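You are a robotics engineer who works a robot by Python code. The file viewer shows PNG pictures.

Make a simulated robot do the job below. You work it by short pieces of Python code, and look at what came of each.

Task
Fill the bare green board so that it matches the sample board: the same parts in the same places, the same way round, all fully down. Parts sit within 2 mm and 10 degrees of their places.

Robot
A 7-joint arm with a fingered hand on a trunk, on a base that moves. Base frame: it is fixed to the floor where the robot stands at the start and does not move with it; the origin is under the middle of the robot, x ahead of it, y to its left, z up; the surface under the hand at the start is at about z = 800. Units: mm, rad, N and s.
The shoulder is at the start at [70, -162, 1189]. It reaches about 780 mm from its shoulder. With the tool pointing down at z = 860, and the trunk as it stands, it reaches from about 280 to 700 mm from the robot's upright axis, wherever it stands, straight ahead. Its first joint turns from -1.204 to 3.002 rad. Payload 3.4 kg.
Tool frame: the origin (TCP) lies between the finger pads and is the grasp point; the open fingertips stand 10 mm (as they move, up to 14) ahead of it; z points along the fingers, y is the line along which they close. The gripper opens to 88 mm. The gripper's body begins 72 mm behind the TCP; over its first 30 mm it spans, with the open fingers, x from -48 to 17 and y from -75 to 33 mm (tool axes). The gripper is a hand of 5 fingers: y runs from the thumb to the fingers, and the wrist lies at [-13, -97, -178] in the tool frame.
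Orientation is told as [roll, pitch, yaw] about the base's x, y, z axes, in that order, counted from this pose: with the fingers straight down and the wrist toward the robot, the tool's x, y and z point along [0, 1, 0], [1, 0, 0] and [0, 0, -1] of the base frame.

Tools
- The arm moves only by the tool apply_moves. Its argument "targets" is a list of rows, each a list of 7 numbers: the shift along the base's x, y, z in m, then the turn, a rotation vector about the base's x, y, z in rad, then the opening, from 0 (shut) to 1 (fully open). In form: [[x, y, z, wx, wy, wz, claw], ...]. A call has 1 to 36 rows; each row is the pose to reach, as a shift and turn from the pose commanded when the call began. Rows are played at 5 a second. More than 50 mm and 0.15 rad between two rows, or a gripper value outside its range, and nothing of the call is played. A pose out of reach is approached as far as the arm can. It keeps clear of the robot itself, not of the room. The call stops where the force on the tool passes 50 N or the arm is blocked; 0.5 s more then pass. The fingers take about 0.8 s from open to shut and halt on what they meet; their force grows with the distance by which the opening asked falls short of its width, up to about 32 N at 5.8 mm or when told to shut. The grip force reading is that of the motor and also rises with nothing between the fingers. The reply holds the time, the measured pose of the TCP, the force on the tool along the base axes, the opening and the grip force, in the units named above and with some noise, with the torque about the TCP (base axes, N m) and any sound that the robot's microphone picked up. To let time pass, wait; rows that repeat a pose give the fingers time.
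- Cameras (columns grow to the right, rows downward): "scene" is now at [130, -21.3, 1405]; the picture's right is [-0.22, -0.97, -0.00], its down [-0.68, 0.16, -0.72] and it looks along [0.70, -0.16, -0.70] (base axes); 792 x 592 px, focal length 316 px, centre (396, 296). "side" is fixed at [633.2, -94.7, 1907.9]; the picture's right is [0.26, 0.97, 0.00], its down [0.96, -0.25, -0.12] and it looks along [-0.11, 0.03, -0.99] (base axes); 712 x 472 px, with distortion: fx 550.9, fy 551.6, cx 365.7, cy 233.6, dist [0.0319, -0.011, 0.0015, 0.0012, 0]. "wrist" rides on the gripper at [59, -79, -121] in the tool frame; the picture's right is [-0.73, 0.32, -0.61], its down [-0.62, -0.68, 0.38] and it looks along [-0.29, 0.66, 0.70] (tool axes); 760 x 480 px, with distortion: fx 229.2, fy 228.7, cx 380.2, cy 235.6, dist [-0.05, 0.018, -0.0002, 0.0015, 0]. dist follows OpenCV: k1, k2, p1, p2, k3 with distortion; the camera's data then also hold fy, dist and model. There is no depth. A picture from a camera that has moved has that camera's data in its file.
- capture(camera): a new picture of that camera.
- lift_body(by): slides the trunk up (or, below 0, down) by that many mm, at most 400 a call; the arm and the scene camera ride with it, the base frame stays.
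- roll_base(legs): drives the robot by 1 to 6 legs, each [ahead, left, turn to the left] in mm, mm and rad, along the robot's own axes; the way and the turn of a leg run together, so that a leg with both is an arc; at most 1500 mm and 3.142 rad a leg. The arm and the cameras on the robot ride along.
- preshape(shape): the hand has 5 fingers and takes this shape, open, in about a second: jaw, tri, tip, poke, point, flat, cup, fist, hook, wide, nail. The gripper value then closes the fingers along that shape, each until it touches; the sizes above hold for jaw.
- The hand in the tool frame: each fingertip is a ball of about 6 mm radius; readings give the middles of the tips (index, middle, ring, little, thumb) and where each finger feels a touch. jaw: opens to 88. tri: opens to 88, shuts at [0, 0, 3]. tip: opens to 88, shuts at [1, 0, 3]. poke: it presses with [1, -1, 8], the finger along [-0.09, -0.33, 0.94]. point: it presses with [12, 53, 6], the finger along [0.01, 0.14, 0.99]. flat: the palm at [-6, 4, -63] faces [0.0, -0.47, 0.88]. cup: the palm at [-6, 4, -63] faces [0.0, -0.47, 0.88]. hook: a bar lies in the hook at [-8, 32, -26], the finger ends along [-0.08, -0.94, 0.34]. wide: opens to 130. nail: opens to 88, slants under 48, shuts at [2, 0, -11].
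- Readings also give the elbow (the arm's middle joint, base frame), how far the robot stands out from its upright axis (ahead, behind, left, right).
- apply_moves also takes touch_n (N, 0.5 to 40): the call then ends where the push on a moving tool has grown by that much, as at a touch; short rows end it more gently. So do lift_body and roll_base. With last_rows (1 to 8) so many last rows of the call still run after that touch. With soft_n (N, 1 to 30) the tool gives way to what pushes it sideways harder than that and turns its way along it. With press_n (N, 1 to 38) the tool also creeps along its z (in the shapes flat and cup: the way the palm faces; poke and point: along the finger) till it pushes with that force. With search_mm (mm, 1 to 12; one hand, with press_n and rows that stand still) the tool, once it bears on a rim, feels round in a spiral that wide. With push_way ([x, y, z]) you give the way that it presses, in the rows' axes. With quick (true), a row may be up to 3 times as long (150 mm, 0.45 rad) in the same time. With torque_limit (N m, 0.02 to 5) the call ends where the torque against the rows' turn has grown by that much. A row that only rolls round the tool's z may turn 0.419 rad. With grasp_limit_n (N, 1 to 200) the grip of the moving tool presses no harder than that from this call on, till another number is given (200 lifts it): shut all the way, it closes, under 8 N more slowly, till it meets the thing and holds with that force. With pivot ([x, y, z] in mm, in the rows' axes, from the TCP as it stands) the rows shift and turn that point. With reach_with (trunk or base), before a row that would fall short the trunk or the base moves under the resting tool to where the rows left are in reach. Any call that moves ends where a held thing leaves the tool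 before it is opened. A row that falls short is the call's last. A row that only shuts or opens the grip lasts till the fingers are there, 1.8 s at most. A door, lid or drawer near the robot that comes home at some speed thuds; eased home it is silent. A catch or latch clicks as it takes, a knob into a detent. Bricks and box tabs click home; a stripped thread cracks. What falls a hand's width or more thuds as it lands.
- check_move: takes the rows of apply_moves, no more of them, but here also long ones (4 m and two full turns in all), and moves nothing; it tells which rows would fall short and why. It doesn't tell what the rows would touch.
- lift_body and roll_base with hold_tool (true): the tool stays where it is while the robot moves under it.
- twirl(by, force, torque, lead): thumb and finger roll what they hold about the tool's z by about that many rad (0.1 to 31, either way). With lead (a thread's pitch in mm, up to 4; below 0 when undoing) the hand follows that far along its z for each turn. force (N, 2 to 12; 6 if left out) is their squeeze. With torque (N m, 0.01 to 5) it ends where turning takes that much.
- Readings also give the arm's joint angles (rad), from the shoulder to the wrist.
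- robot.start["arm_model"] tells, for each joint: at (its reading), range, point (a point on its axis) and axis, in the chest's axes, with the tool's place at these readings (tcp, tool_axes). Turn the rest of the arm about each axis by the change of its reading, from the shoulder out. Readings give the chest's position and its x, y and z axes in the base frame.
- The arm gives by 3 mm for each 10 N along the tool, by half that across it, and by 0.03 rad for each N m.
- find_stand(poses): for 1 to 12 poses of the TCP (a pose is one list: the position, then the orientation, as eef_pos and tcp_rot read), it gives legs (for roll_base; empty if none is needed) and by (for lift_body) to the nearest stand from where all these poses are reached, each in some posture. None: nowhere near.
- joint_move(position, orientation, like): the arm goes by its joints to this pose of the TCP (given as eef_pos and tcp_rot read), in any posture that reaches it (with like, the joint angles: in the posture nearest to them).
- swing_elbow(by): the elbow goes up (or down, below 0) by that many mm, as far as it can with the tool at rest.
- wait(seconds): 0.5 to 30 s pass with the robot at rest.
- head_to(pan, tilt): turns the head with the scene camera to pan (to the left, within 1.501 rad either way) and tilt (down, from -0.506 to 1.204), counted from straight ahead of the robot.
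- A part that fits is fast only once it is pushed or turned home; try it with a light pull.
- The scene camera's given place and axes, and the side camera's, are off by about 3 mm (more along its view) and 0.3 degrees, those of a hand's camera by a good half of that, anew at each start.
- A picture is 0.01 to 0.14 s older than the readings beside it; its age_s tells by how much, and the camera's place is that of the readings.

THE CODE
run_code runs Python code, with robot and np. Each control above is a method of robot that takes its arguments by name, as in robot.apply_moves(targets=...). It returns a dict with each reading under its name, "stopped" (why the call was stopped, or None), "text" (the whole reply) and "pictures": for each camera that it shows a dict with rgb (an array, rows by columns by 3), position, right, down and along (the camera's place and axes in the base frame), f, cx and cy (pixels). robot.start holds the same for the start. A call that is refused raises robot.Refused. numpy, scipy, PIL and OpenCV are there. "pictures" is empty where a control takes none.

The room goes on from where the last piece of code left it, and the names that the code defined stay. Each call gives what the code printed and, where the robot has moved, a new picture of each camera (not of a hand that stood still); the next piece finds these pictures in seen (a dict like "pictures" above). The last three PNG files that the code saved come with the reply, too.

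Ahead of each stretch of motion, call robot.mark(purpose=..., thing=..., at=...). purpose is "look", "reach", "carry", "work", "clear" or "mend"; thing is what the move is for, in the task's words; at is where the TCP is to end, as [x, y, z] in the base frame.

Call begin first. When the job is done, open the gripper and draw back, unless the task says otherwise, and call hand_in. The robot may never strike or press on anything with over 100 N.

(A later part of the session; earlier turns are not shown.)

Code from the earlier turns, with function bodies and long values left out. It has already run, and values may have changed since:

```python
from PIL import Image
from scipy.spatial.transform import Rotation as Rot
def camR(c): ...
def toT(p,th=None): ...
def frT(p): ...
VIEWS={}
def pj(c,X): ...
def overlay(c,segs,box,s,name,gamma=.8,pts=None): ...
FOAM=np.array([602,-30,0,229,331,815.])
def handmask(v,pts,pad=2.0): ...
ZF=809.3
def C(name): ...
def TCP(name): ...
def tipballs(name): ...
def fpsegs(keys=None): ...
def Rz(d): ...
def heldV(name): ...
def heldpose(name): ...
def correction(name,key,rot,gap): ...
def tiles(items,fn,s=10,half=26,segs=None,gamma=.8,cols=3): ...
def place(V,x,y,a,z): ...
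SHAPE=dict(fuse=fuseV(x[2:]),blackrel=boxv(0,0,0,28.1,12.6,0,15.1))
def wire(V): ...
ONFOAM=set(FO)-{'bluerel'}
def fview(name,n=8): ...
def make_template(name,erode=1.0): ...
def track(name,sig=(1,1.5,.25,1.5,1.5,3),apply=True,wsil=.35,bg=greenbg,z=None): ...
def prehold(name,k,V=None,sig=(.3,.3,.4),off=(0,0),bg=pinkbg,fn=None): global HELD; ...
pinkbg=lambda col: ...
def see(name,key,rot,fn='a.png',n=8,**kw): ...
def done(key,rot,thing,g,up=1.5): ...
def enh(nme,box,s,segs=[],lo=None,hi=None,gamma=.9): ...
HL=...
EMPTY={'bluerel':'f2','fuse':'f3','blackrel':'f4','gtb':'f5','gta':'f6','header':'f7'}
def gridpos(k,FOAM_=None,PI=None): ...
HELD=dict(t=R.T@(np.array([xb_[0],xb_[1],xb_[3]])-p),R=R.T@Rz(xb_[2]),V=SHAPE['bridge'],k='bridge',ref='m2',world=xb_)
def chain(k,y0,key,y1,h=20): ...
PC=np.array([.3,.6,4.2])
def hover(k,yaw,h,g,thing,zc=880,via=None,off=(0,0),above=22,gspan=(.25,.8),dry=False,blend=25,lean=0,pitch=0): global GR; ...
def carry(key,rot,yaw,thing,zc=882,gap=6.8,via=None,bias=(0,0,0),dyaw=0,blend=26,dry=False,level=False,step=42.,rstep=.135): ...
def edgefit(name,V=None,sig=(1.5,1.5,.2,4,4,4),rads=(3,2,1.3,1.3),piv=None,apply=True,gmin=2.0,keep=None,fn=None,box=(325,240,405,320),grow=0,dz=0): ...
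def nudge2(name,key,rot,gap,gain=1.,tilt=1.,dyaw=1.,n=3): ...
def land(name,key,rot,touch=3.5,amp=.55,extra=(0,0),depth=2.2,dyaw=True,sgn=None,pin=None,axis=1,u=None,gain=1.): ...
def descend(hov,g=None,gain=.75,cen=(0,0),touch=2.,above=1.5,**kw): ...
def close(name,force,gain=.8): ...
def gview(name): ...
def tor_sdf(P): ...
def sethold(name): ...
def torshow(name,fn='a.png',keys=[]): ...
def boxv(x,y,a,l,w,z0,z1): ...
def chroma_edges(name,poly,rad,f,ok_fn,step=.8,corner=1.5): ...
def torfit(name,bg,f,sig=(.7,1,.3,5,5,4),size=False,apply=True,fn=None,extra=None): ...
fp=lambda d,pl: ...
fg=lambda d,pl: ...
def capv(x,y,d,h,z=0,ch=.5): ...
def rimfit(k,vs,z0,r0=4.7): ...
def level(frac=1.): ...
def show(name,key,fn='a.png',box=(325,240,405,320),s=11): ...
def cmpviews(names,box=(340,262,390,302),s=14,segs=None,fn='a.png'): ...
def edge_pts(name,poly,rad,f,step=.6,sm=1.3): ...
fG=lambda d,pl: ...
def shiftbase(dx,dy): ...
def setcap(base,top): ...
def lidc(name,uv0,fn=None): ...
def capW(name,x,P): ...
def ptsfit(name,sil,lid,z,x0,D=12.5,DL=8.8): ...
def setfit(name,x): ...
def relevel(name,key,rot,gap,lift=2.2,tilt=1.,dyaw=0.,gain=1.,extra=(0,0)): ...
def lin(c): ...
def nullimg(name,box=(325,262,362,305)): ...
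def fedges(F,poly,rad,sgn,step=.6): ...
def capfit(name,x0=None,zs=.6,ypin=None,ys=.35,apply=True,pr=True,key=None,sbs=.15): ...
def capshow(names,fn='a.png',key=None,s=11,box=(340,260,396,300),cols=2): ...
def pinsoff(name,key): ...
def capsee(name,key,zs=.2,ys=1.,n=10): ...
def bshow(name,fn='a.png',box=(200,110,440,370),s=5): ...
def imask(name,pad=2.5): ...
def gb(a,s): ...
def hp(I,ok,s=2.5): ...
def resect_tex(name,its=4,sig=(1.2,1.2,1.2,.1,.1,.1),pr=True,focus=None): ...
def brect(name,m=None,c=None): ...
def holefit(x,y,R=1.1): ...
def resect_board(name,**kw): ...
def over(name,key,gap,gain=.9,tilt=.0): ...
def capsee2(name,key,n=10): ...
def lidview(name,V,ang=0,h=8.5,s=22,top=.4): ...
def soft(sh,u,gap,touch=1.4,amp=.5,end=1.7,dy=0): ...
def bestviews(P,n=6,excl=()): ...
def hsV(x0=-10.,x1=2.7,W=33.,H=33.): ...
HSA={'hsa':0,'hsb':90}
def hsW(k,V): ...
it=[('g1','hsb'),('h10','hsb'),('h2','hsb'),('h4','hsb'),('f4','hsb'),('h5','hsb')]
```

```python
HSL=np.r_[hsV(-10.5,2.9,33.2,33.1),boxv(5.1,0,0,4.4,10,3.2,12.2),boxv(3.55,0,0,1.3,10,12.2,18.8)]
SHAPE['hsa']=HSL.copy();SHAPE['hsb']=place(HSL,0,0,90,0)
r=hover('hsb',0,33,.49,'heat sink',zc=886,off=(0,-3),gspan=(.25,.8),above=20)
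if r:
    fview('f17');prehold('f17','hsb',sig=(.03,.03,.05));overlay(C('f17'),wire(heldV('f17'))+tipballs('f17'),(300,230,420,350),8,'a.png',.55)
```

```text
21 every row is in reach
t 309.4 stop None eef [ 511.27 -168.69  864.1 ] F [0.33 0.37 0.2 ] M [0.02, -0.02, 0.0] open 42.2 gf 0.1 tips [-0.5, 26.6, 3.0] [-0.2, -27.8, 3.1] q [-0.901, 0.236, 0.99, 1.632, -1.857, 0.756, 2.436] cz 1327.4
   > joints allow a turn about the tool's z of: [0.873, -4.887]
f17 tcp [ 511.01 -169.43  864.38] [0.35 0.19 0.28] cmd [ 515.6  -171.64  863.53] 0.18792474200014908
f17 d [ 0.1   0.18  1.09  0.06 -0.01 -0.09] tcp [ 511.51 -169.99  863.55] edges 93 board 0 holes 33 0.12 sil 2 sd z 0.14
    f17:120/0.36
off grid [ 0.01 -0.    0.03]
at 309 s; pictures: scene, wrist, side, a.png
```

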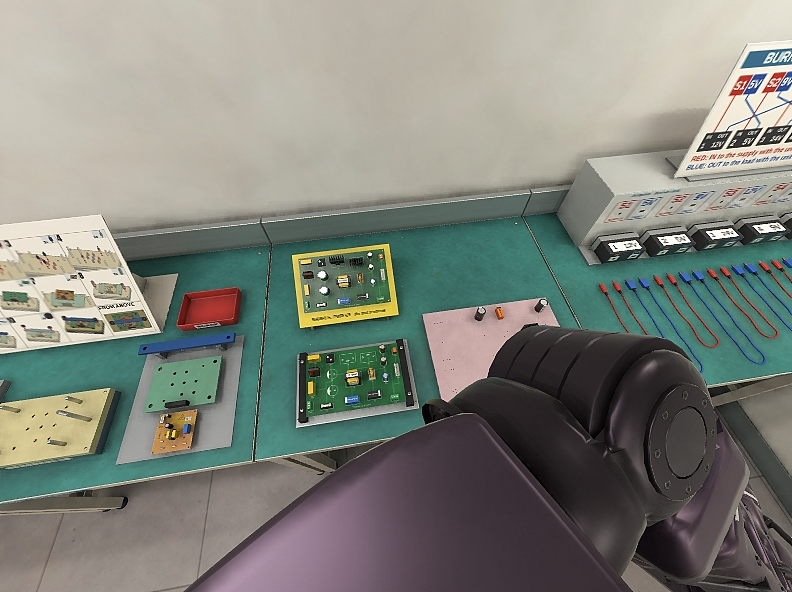

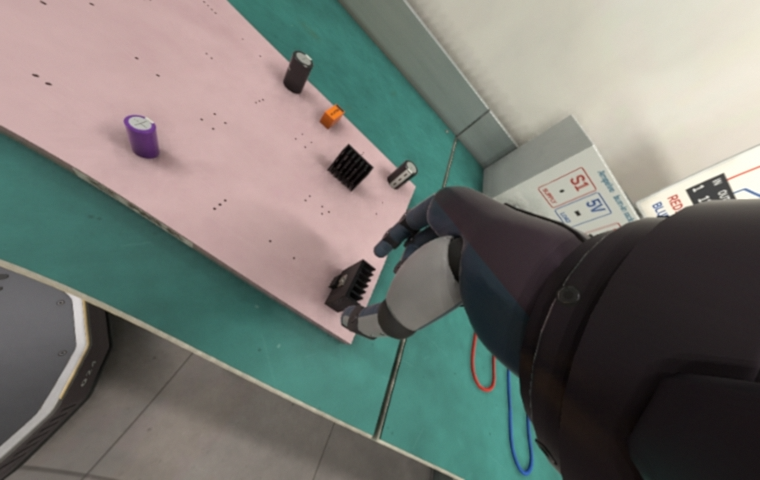

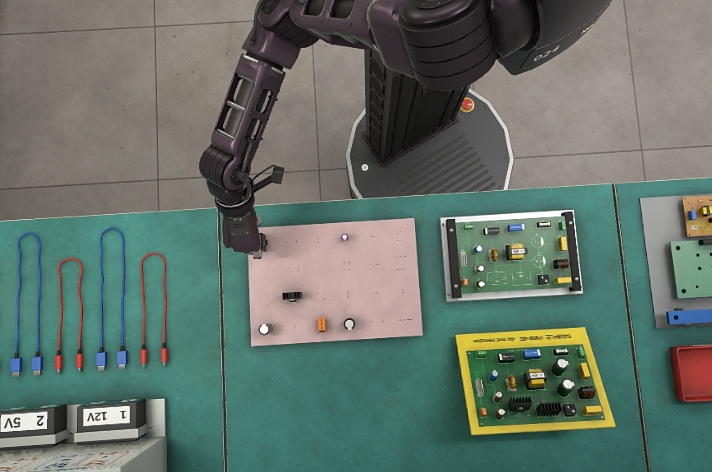

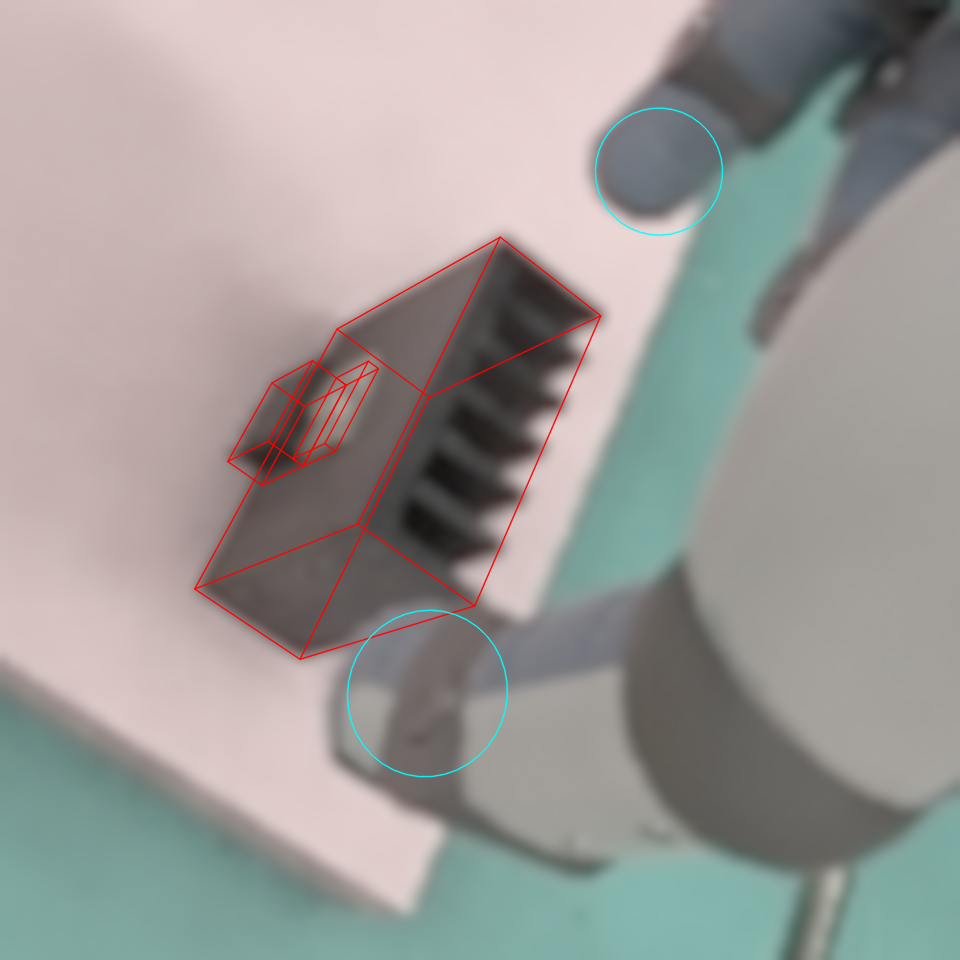

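```python
r=descend('f17',gain=1.05)
if r:
    gview('g17');x=HELD['world'];print(GR['T'],TCP('g17')[0])
    overlay(C('g17'),wire(place(SHAPE['hsb'],*x,ZF))+tipballs('g17'),(310,225,420,335),8,'a.png',.55)
```

```text
hover err [-4.09  1.65  0.03 -0.01] aim [ 519.91 -173.37  845.02    0.19]
t 311.6 stop None eef [ 515.97 -171.32  846.1 ] F [-0.2   0.47  0.2 ] M [-0.07, 0.03, -0.01] open 42.2 gf 0.0 tips [-0.5, 26.6, 3.0] [-0.2, -27.8, 3.1] q [-0.853, 0.25, 0.965, 1.552, -1.843, 0.731, 2.381] cz 1327.4
   > joints allow a turn about the tool's z of: [0.873, -4.887]
g17 tcp [ 517.22 -171.29  844.92] [0.28 0.14 0.3 ] cmd [ 519.91 -173.37  845.02] 0.18792474200014908
g17 d [-0.25  1.12 -0.63  0.09  0.03 -0.07] tcp [ 515.73 -171.67  844.64] edges 67 board 0 holes 29 0.12 sil 2 sd z 0.2
[ 515.62 -171.64  843.53    0.19] [ 515.73 -171.67  844.64]
at 312 s; pictures: scene, wrist, side, a.png
```

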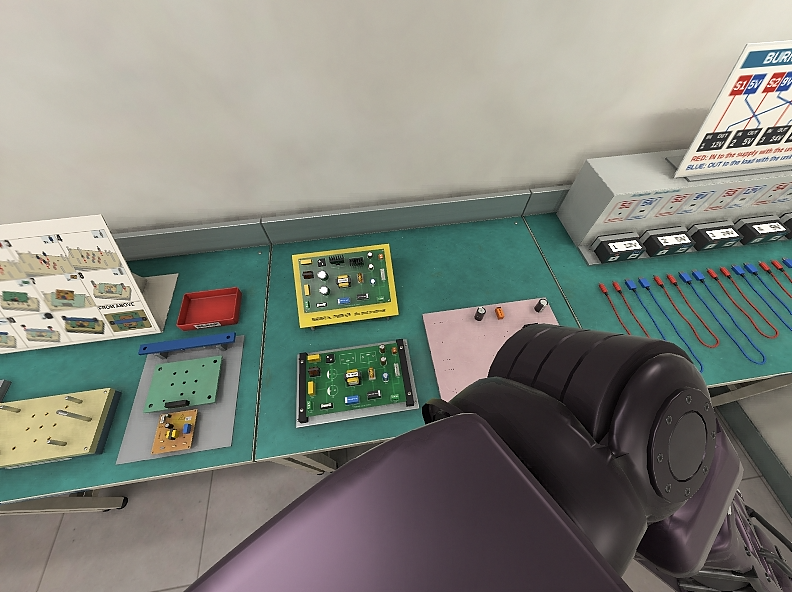

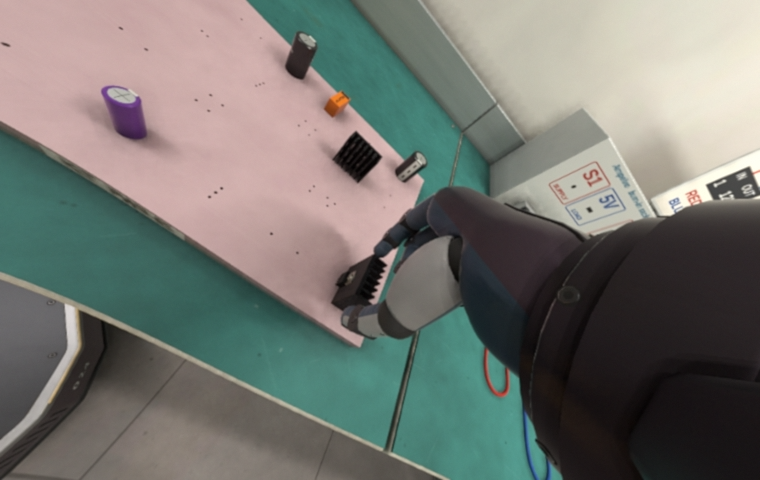

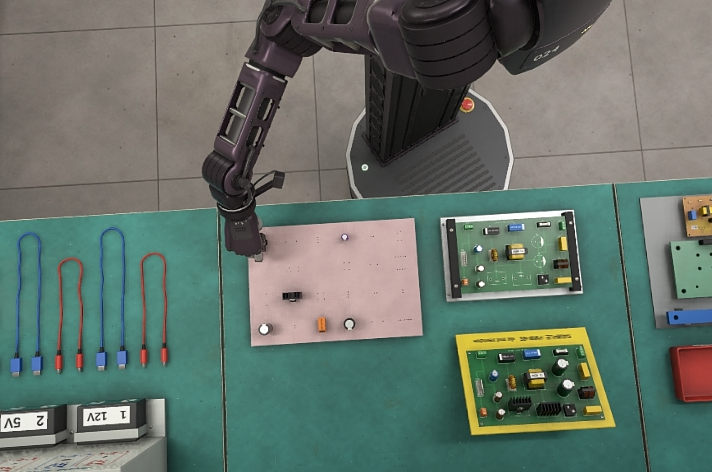

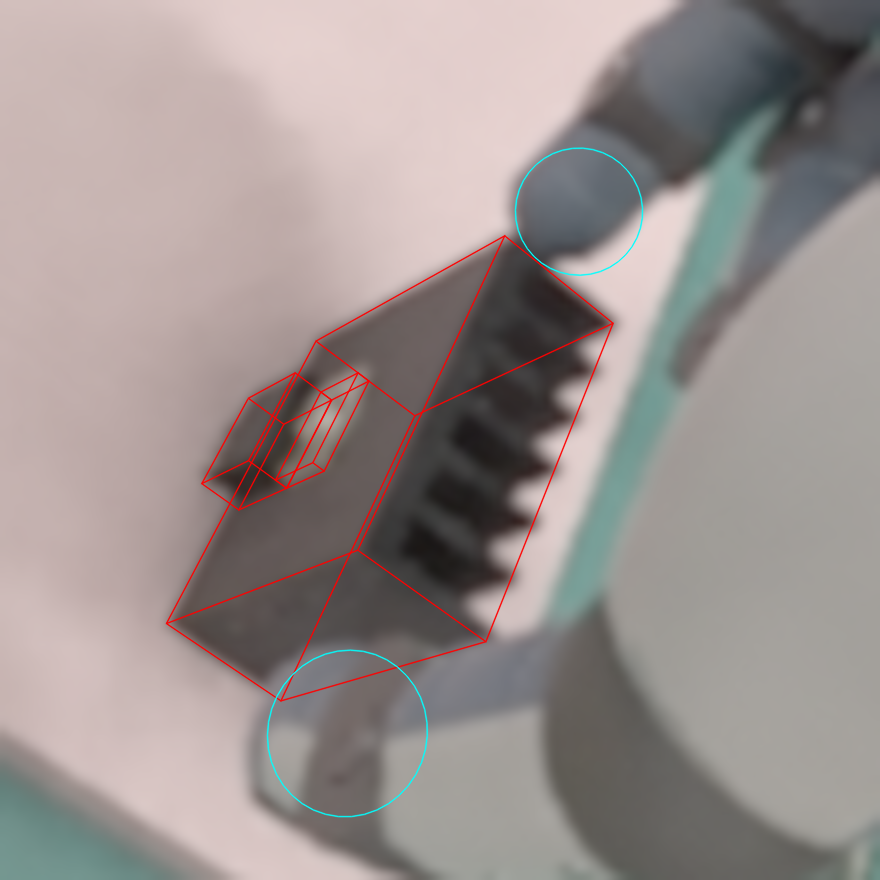

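```python
def hs_local(X,k):return X@Rz(HSA[k])
def hs_template(name,k):
    make_template(name);X,I,uv=HELD['tpl'];L=hs_local(X,k);m=~((L[:,2]>32.5)&(L[:,0]<-4.5))&~((L[:,0]<-10.2));HELD['tpl']=(X[m],I[m],uv[m])
def hs_keep(k):
    def f(P,X):L=hs_local(X,k);return ~((L[:,0]<-10.3)&(np.abs(L[:,1])<16.4))&~((np.abs(L[:,1])<7)&(L[:,2]<20))&~((L[:,2]>33)&(L[:,1]*(1 if k=='hsa' else -1)<-16.4)&False)
    return f
sethold('g17');hs_template('g17','hsb');edgefit('g17',V=SHAPE['hsb'][:8],keep=hs_keep('hsb'),apply=False,rads=(2,1.3,1.3),sig=(1,1,.2,2,2,2),piv=np.array([0,0,4.2]))
GR['T'][2]-=.3
r=close('g17',10)
fview('h17');sethold('h17');HELD['t0']=HELD['t'].copy();HELD['R0']=HELD['R'].copy();ONFOAM.discard('hsb');HELD['ref']='h17'
track('h17',sig=(.7,.7,.2,1,1,1.5),bg=pinkbg,wsil=0);print(HELD['t']);hs_template('h17','hsb')
edgefit('h17',V=SHAPE['hsb'][:8],keep=hs_keep('hsb'),apply=False,rads=(2,1.3,1.3),sig=(1,1,.2,2,2,2),fn='a.png',box=(320,240,400,320))
```

```text
g17 edgefit [ 0.04 -0.03 -0.12  0.57  0.49 -0.26] sd [0.09 0.15 0.19 0.35 0.2  0.21] n 163 med 0.13 base shift [ 0.29 -0.34 -0.14]
last bit [-0.09  0.02 -1.13]
t 313.1 stop None eef [ 516.74 -171.57  844.6 ] F [ 0.33 -0.14  0.2 ] M [-0.02, 0.0, -0.01] open 28.4 gf 10.0 tips [1.7, 20.2, 3.3] [0.5, -20.0, 2.2] q [-0.853, 0.25, 0.965, 1.548, -1.841, 0.731, 2.375] cz 1327.4
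   > touch: [[1.0, 17.1, 3.0], -, -, -, [0.8, -17.3, 2.4]]
   > joints allow a turn about the tool's z of: [0.873, -4.887]
h17 tcp [ 516.68 -172.94  843.89] [0.33 0.27 0.24] cmd [ 519.83 -173.35  843.89] 0.18792474200014908
h17 d [-1.17 -0.08 -0.78 -0.02 -0.06 -0.03] tcp [ 515.93 -171.91  843.86] edges 69 board 0 holes 29 0.12 sil 2 sd z 0.17
h17 track [ 0.34  0.1  -0.05  0.32 -0.33 -0.9 ] sd [0.07 0.11 0.17 0.13 0.09 0.11] res 0.026 base shift [ 0.18 -0.11 -0.03]
[ 3.57  0.31 33.33]
h17 edgefit [ 0.02 -0.06 -0.14  0.98  0.63 -0.47] sd [0.09 0.22 0.19 0.57 0.21 0.24] n 156 med 0.14 base shift [ 0.34 -0.58 -0.19]
at 313 s; pictures: scene, wrist, side, a.png
```

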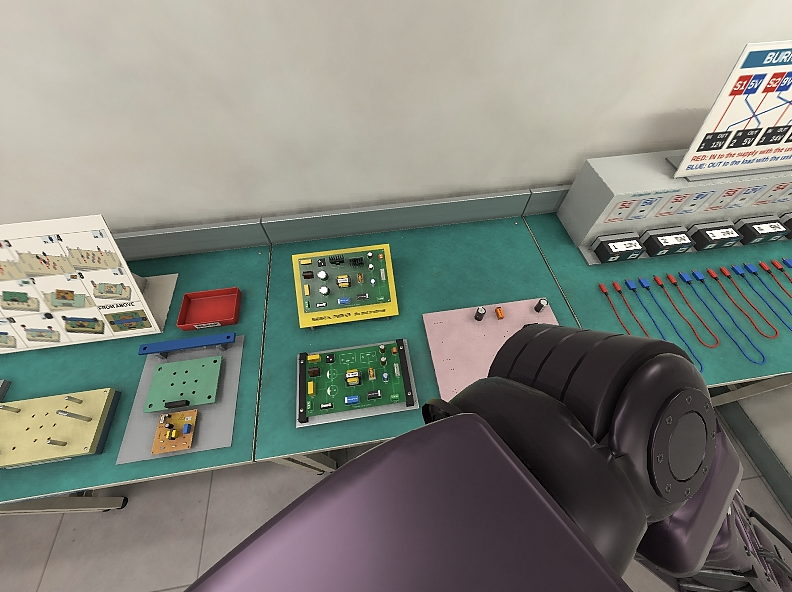

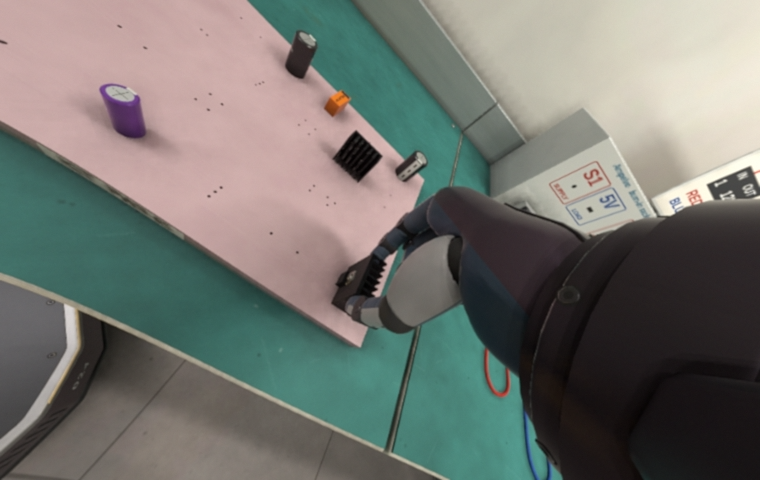

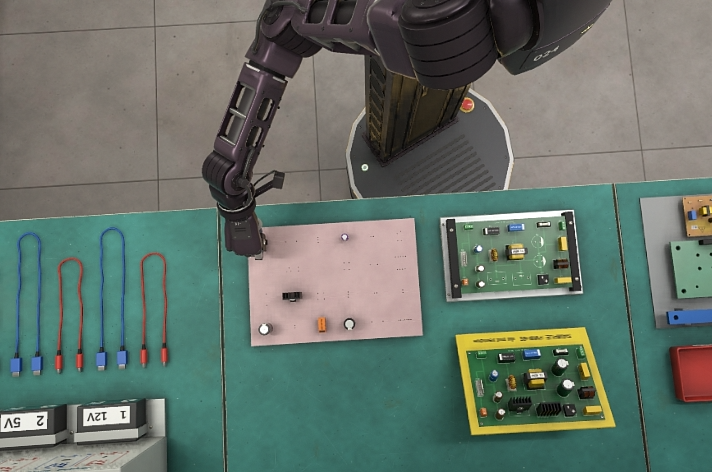

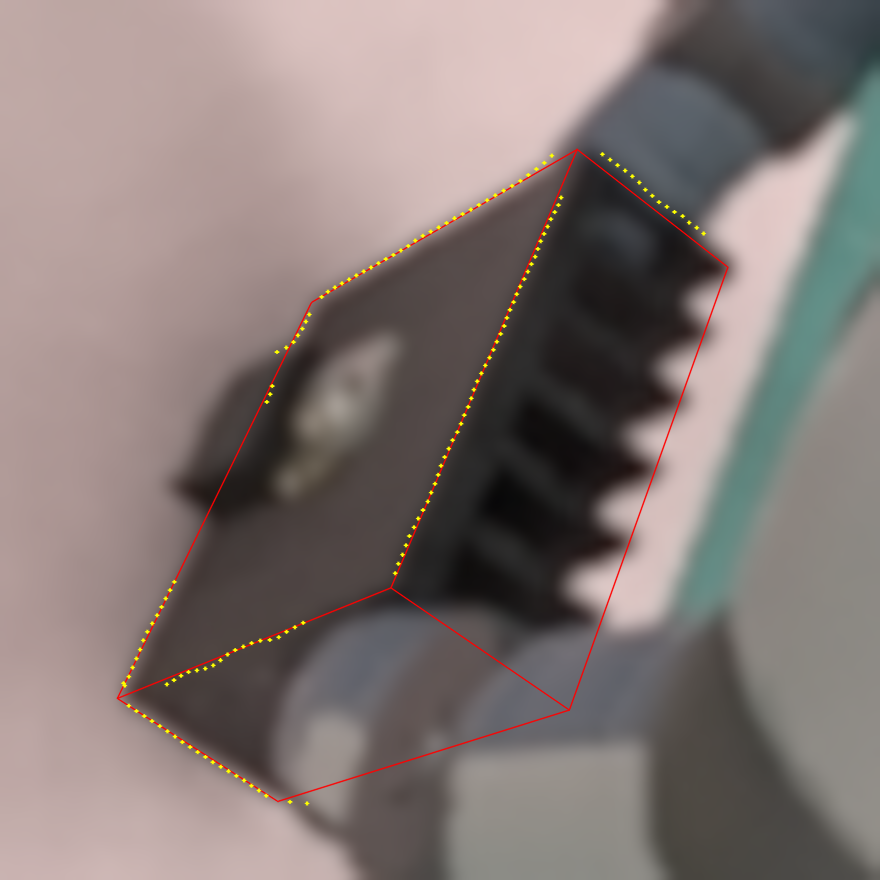

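```python
r=carry('HS1',90,90,'heat sink',gap=7.5,zc=899,bias=(2,-1,0))
def hssee(name,key,rot,k,fn='a.png',sig=(.7,.9,.2,1.5,1.5,1.5)):
    see(name,key,rot,fn=None,wsil=0,sig=sig);print('pins',pinsoff(name,key))
    edgefit(name,V=SHAPE[k][:8],keep=hs_keep(k),apply=False,rads=(2,1.3,1.3),sig=(1,1,.2,2,2,2),fn='b.png',box=(320,240,400,320))
    overlay(C(name),wire(heldV(name))+[(q,(255,255,0)) for q in fpsegs([key])],(310,235,410,335),9,fn,.55)
if r:hssee('b82','HS1',90,'hsb')
```

```text
19 every row is in reach lean [0.11 0.64 0.  ]
t 317.9 stop None eef [619.8  334.33 866.5 ] F [-0.04  0.71 -0.5 ] M [0.01, 0.01, 0.0] open 28.1 gf 10.3 tips [0.4, 19.9, 2.5] [0.5, -20.0, 2.2] q [0.045, 0.456, -0.311, 1.761, -2.25, 1.171, 2.381] cz 1327.9
   > touch: [[0.3, 17.3, 2.9], -, -, -, [0.3, -16.6, 1.9]]
   > joints allow a turn about the tool's z of: [0.698, -4.887]
b82 tcp [619.41 334.44 864.75] [ 0.96 -0.09 88.97] cmd [622.98 333.08 865.01] 89.23227980875129
b82 tex d [ 0.54  0.07 -0.19  0.02  0.03 -0.03] n 16947 last step 0.0 tcp [619.76 334.37 865.11]
b82 track [-1.95 -0.09 -0.07 -0.41  5.09 -0.9 ] sd [0.11 0.15 0.19 0.46 0.38 0.43] res 0.136 base shift [ 0.6   0.04 -0.5 ]
b82 base off [-2.01  0.35  8.14] turn needed (deg) [-0.47 -5.43 -0.61]
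arm err [-3.22  1.29  0.1  -0.29]
pins (array([-2.34,  0.37]), np.float64(8.136937445489139))
b82 edgefit [-0.66  0.2  -0.08  2.04  0.69  2.13] sd [0.1  0.29 0.19 0.77 0.25 0.38] n 131 med 0.19 base shift [-0.29 -0.67 -0.15]
at 318 s; pictures: scene, wrist, side, b.png, a.png
```

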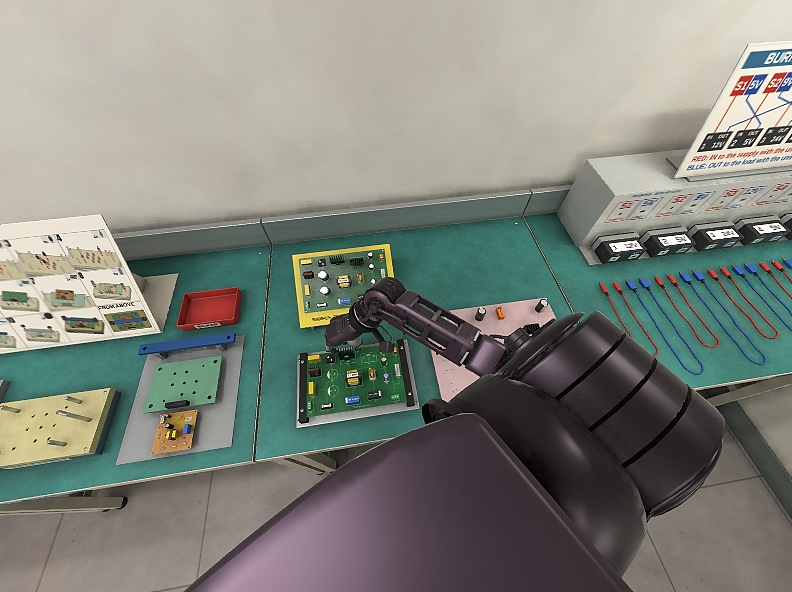

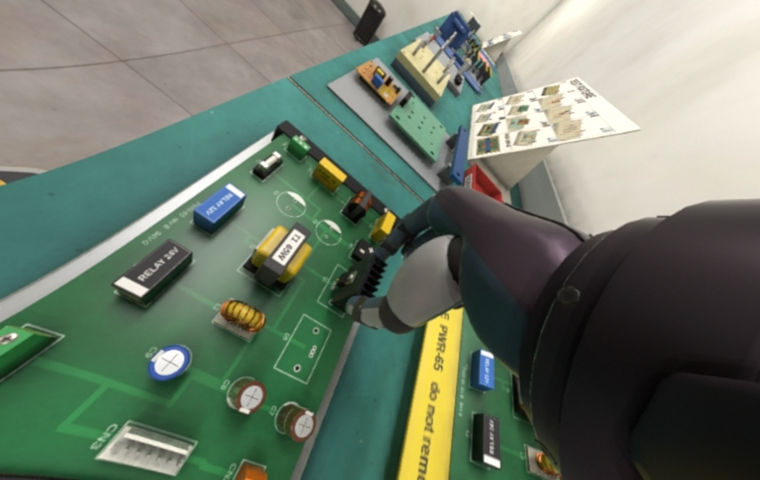

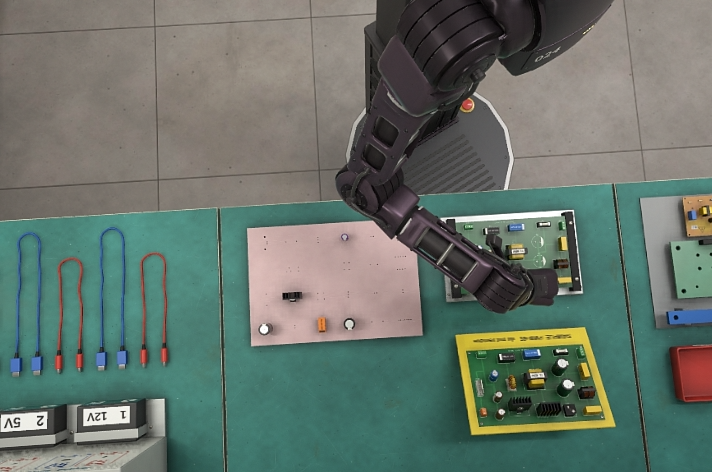

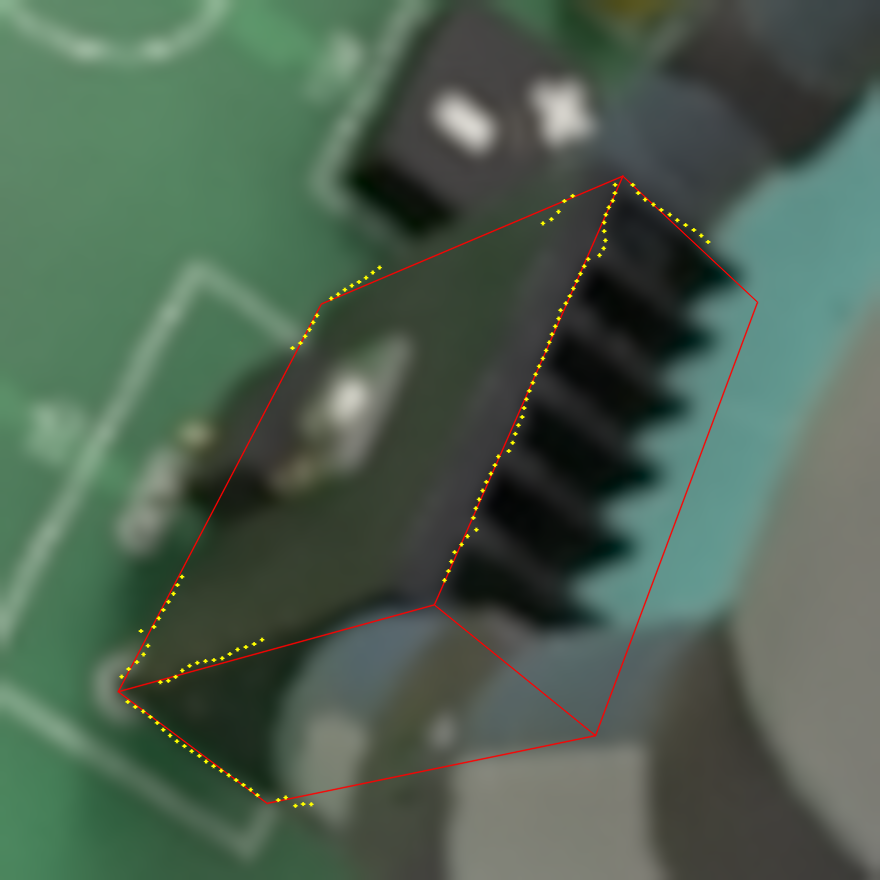

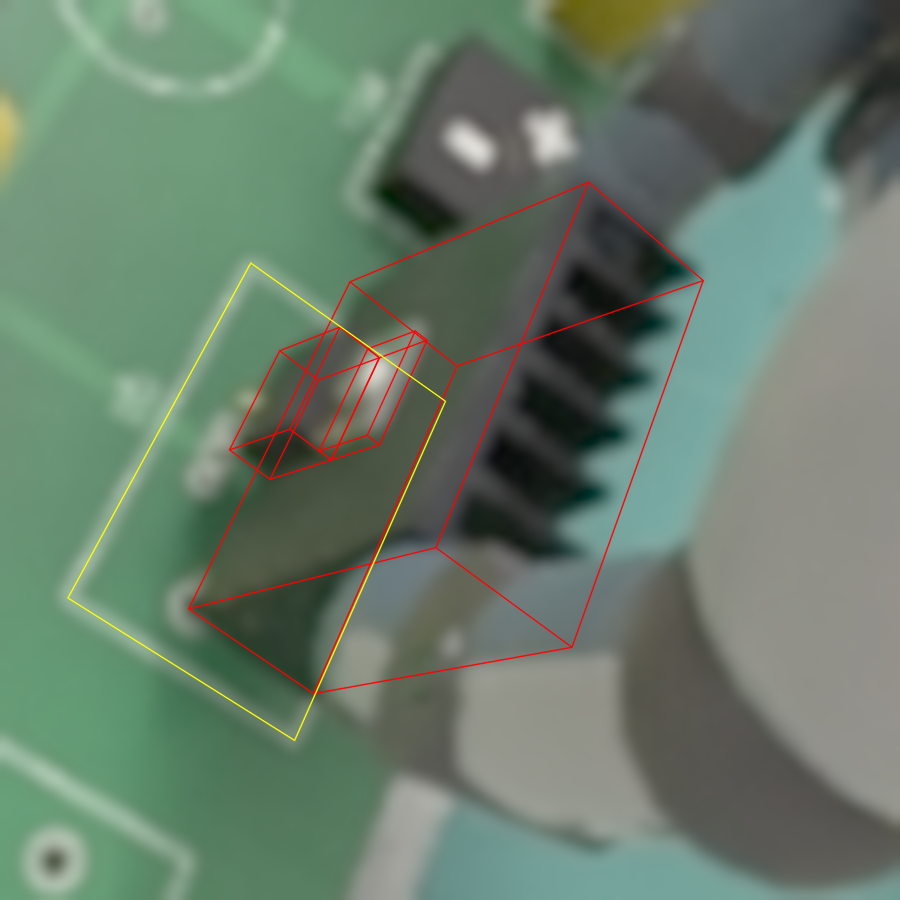

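```python
HELD['t']=HELD['t0'].copy();HELD['R']=HELD['R0'].copy();SV17=(HELD['t'].copy(),HELD['R'].copy())
def hs_keep(k):
    def f(P,X):
        L=hs_local(X,k);return ~((L[:,0]<-10.3)&(np.abs(L[:,1])<16.4))&~((np.abs(L[:,1])<9)&(L[:,2]<20))&~((L[:,2]>33)&(L[:,0]<2.5))
    return f
def fintips(name,k,V=None,t=None):
    "offset (px) of the fin tips from the model"
    c=C(name);b,Rp=heldpose(name);G=lin(c)[...,1];out=[]
    for y in np.arange(-3,4)*5.3:
        P=place(np.array([[-10.5,y,33.1],[-7.5,y,33.1]]),0,0,HSA[k],0)@Rp.T+b;out.append(pj(c,P)[0])
    return np.array(out)
ims=[]
for n in['h17','b82']:
    edgefit(n,V=SHAPE['hsb'][:8],keep=hs_keep('hsb'),apply=False,rads=(1.5,1.3,1.3),sig=(.7,.7,.2,1.5,1.5,1.5),fn='t.png',box=(325,245,397,317),gmin=1.5);ims.append(np.array(Image.open('t.png')))
Image.fromarray(np.hstack(ims)).save('a.png')
ims=[]
for n in['h17','b82']:
    ims.append(enh(n,(325,245,397,317),11,wire(heldV(n)),lo=5,hi=130,gamma=.7))
Image.fromarray(np.hstack(ims)).save('b.png');print(pinsoff('b82','HS1'));correction('b82','HS1',90,0)
```

```text
h17 edgefit [ 0.01 -0.18 -0.07  0.65  0.69 -0.55] sd [0.09 0.21 0.19 0.54 0.22 0.24] n 136 med 0.14 base shift [ 0.35 -0.54 -0.12]
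b82 edgefit [-0.1  -0.35 -0.04  0.47  0.36  0.48] sd [0.1  0.23 0.2  0.59 0.25 0.25] n 134 med 0.21 base shift [ 0.09 -0.57 -0.07]
(array([-1.44,  0.29]), np.float64(7.621836514406482))
b82 base off [-1.42  0.29  7.62] turn needed (deg) [ 0.04 -0.34  0.29]
at 318 s; pictures: t.png, a.png, b.png
```

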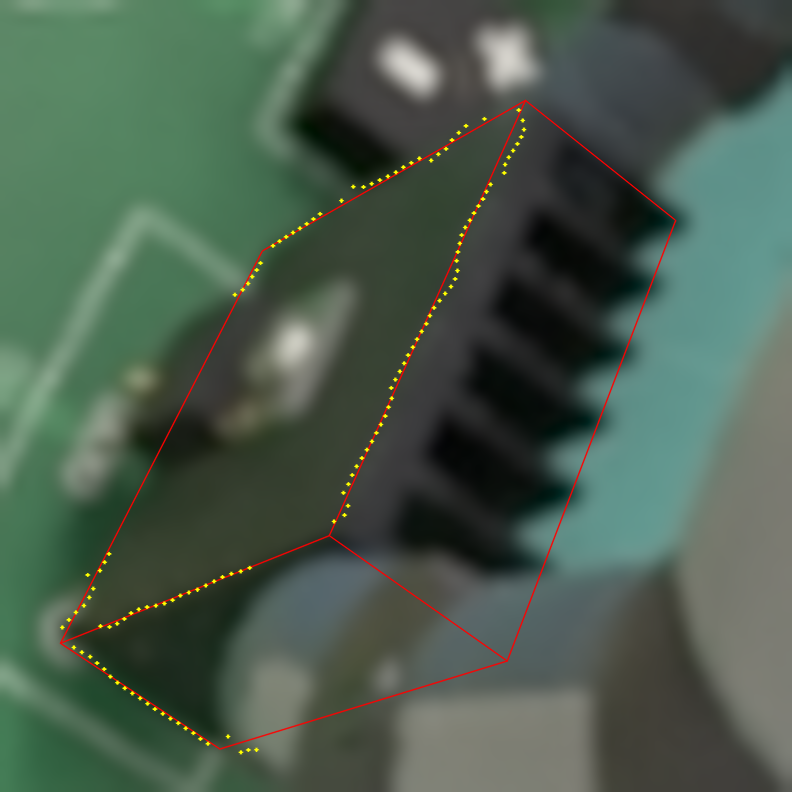

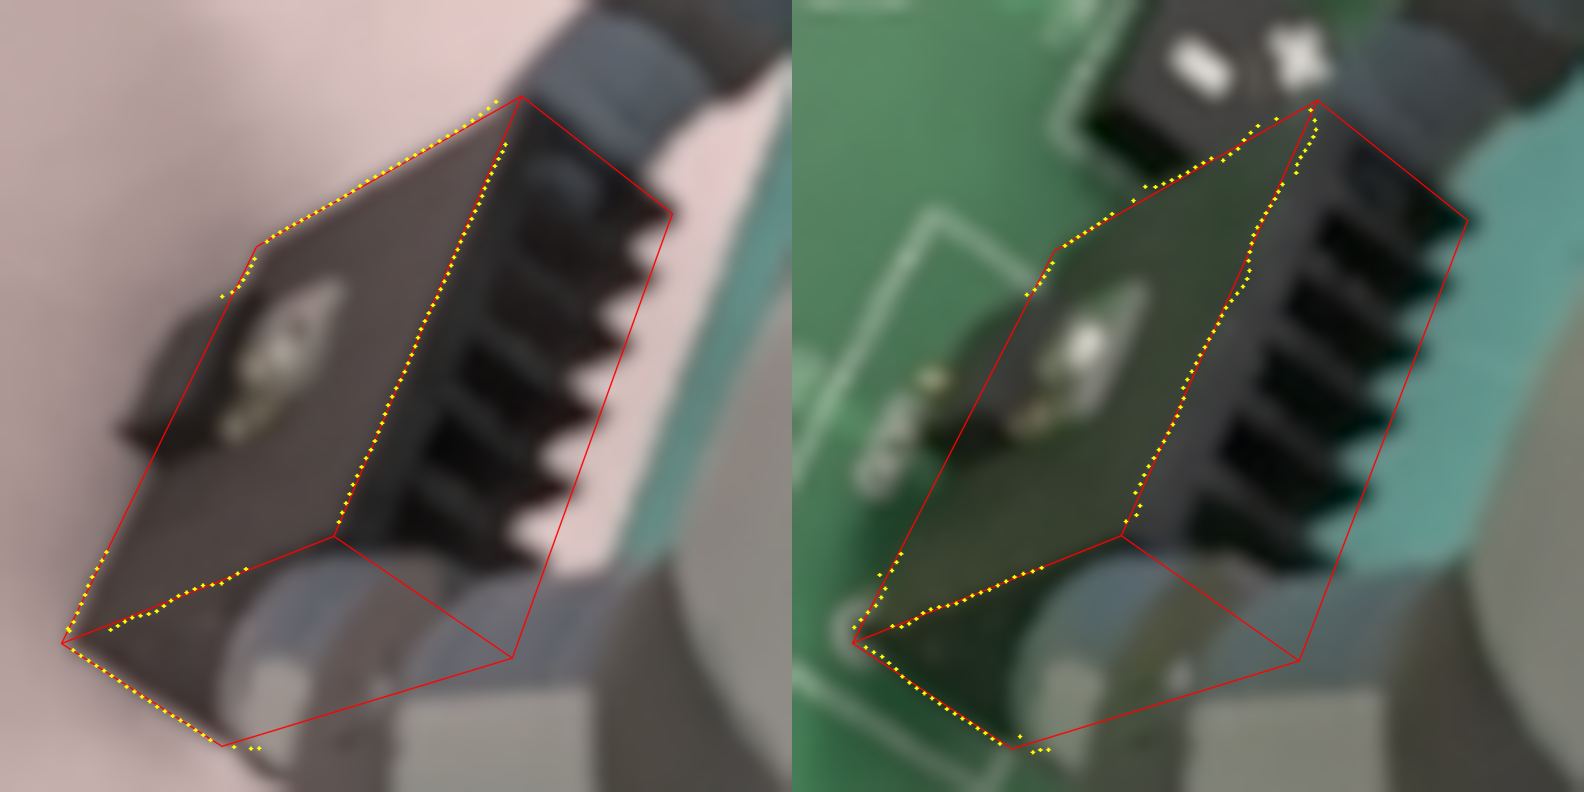

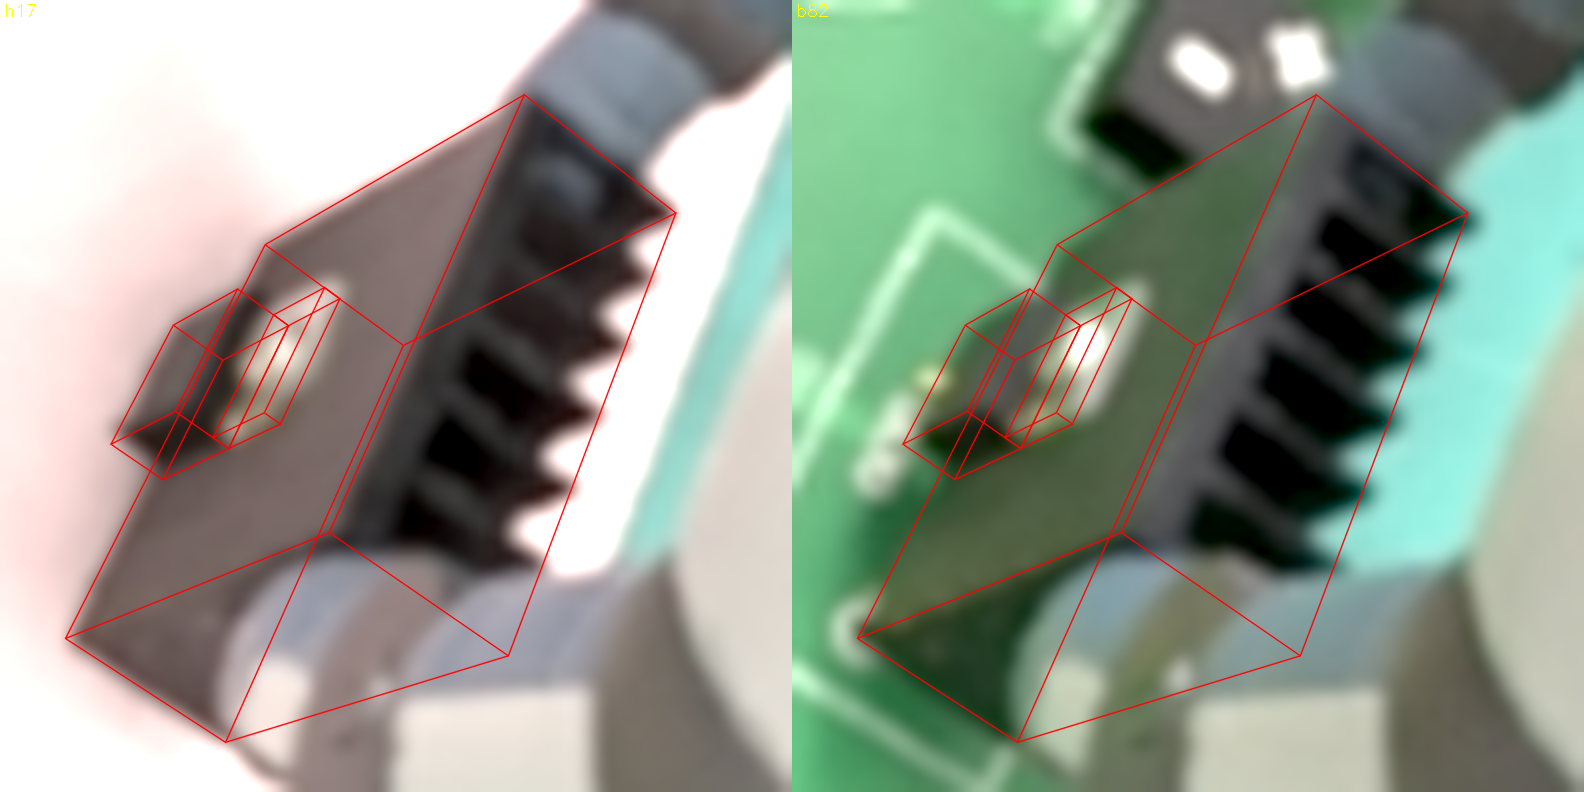

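```python
def applyx(x,piv=None):
    piv=PC if piv is None else piv;D=Rot.from_rotvec(np.radians(x[3:])).as_matrix();HELD['t']=D@(HELD['t']-piv)+piv+np.array(x[:3]);HELD['R']=D@HELD['R']
applyx(np.array([-.11,-.17,.03,-.18,-.33,1.03]));VIEWS['b82']['held']=heldV('b82');hs_template('b82','hsb');correction('b82','HS1',90,0)
nudge2('b82','HS1',90,5.4,gain=.9)
def hssee(name,key,rot,fn='a.png',sig=(.4,.5,.2,1,1,1)):
    see(name,key,rot,fn=None,wsil=0,sig=sig);print('pins',pinsoff(name,key))
    Image.fromarray(enh(name,(315,240,405,330),11,wire(heldV(name))+[(q,(255,255,0)) for q in fpsegs([key])],lo=5,hi=150,gamma=.7)).save(fn)
hssee('b83','HS1',90)
```

```text
b82 base off [-1.15  0.26  7.57] turn needed (deg) [-0.12 -0.01  1.32]
shift [ 1.03 -0.09 -2.17] turn [-0.12 -0.01  1.32]
t 318.9 stop None eef [619.31 333.21 863.6 ] F [ 0.43 -0.12  0.  ] M [0.02, 0.0, -0.01] open 28.1 gf 10.0 tips [0.4, 19.9, 2.5] [0.5, -20.0, 2.2] q [0.054, 0.461, -0.314, 1.744, -2.229, 1.171, 2.353] cz 1327.9
   > touch: [[-0.4, 16.3, 3.1], -, -, -, [0.1, -16.9, 2.4]]
   > joints allow a turn about the tool's z of: [0.698, -4.887]
b83 tcp [621.71 333.2  863.85] [ 1.02 -0.14 90.16] cmd [624.01 332.98 862.85] 90.55027757760871
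b83 tex d [-0.78 -0.46  0.26 -0.01  0.01  0.01] n 16699 last step 0.0 tcp [620.9  333.43 863.38]
b83 track [-0.05 -0.01 -0.02  0.08  0.38 -0.4 ] sd [0.08 0.11 0.18 0.22 0.17 0.2 ] res 0.059 base shift [ 0.14 -0.08 -0.05]
b83 base off [-0.17 -0.79  5.89] turn needed (deg) [-0.12 -0.43 -0.31]
arm err [-3.11  0.45  0.53 -0.37]
pins (array([-0.2 , -0.79]), np.float64(5.888437250883612))
at 319 s; pictures: scene, wrist, side, a.png
```

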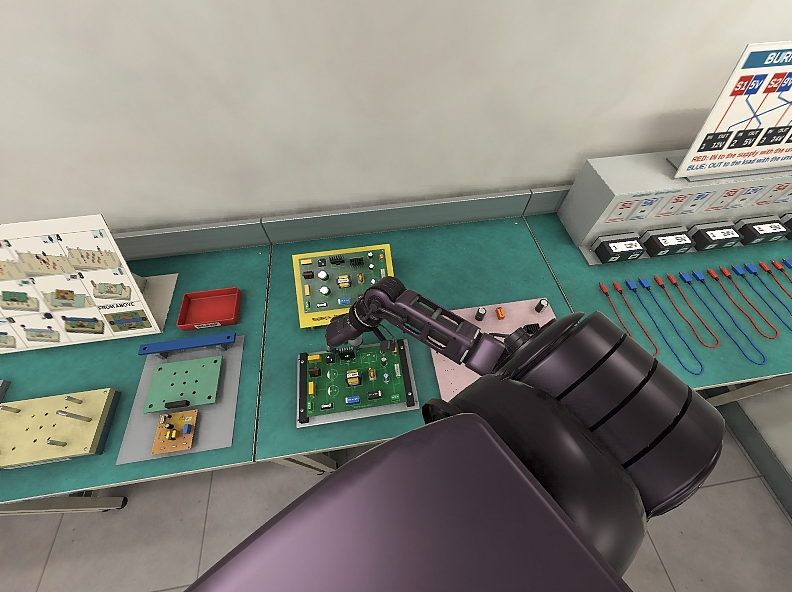

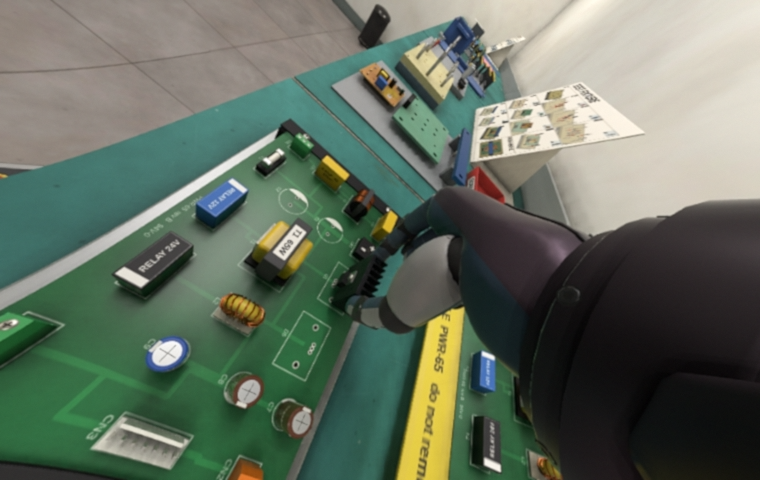

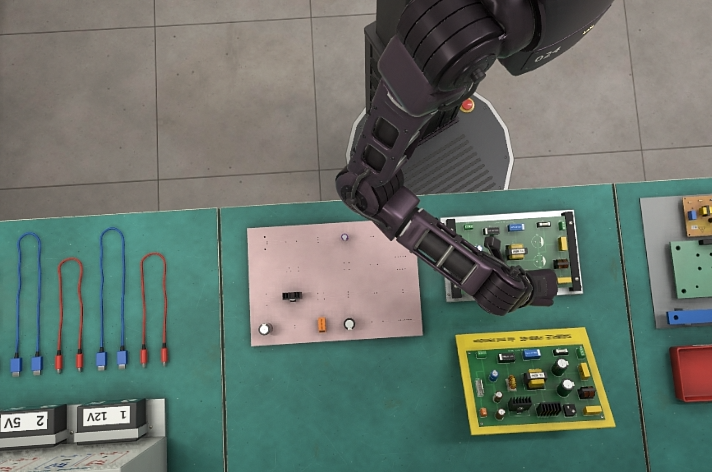

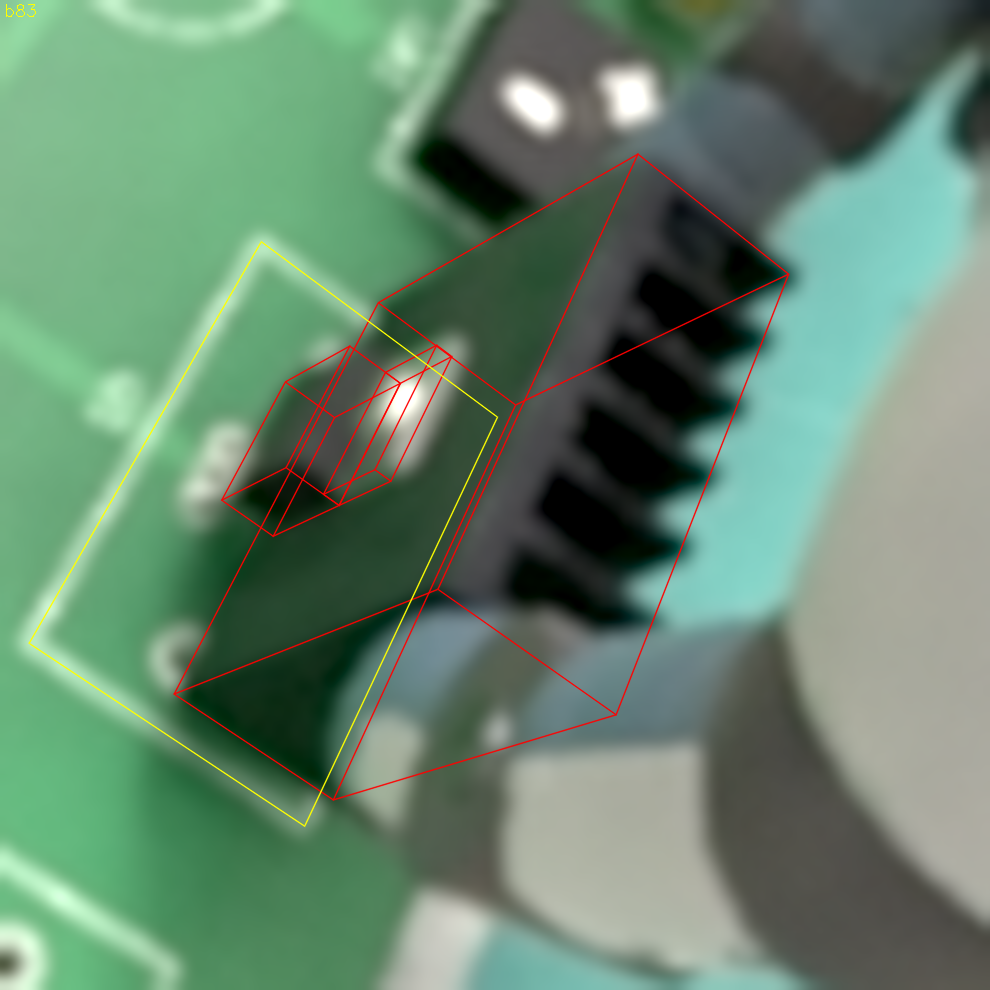

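```python
r=land('b83','HS1',90,touch=3,amp=.55,axis=1,extra=(-.05,-.05))
hssee('b84','HS1',90,sig=(.5,.7,.3,1.5,1.5,1.5))
```

```text
pins off [-0.2  -0.79  5.89] dyaw 0 shift [0.15 0.74] sweep dir [-0.  1.]
t 321.8 stop stopped in row 11: the force on the tool changed by as much as was asked; the commanded pose now lies on the row's line, as far along as the tool got eef [620.16 333.58 856.6 ] F [-0.31  0.55  1.6 ] M [0.01, -0.02, 0.02] open 28.2 gf 9.8 tips [0.4, 19.9, 2.5] [0.5, -20.0, 2.2] q [0.054, 0.454, -0.318, 1.721, -2.229, 1.155, 2.335] cz 1327.9
   > touch: [[0.3, 16.9, 2.5], -, -, -, [-0.6, -16.4, 1.9]]
   > joints allow a turn about the tool's z of: [0.698, -4.887]
   > stopped in row 11: the force on the tool changed by as much as was asked; the commanded pose now lies on the row's line, as far along as the tool got
b84 tcp [621.16 332.67 857.58] [ 1.09 -0.21 90.09] cmd [624.16 333.83 856.12] 90.55027757760871
b84 tex d [ 0.69 -1.02  1.55  0.02  0.    0.09] n 16643 last step 0.0 tcp [621.53 334.58 857.33]
b84 track [-0.21 -0.04 -0.1  -0.45  0.21 -0.35] sd [0.1  0.15 0.23 0.18 0.15 0.16] res 0.046 base shift [-0.1   0.17 -0.12]
b84 base off [ 0.69  0.63 -0.1 ] turn needed (deg) [-0.68 -0.27 -0.22]
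arm err [-2.63  0.75  0.22 -0.4 ]
pins (array([0.67, 0.67]), np.float64(-0.09668743476890995))
at 322 s; pictures: scene, wrist, side, a.png
```

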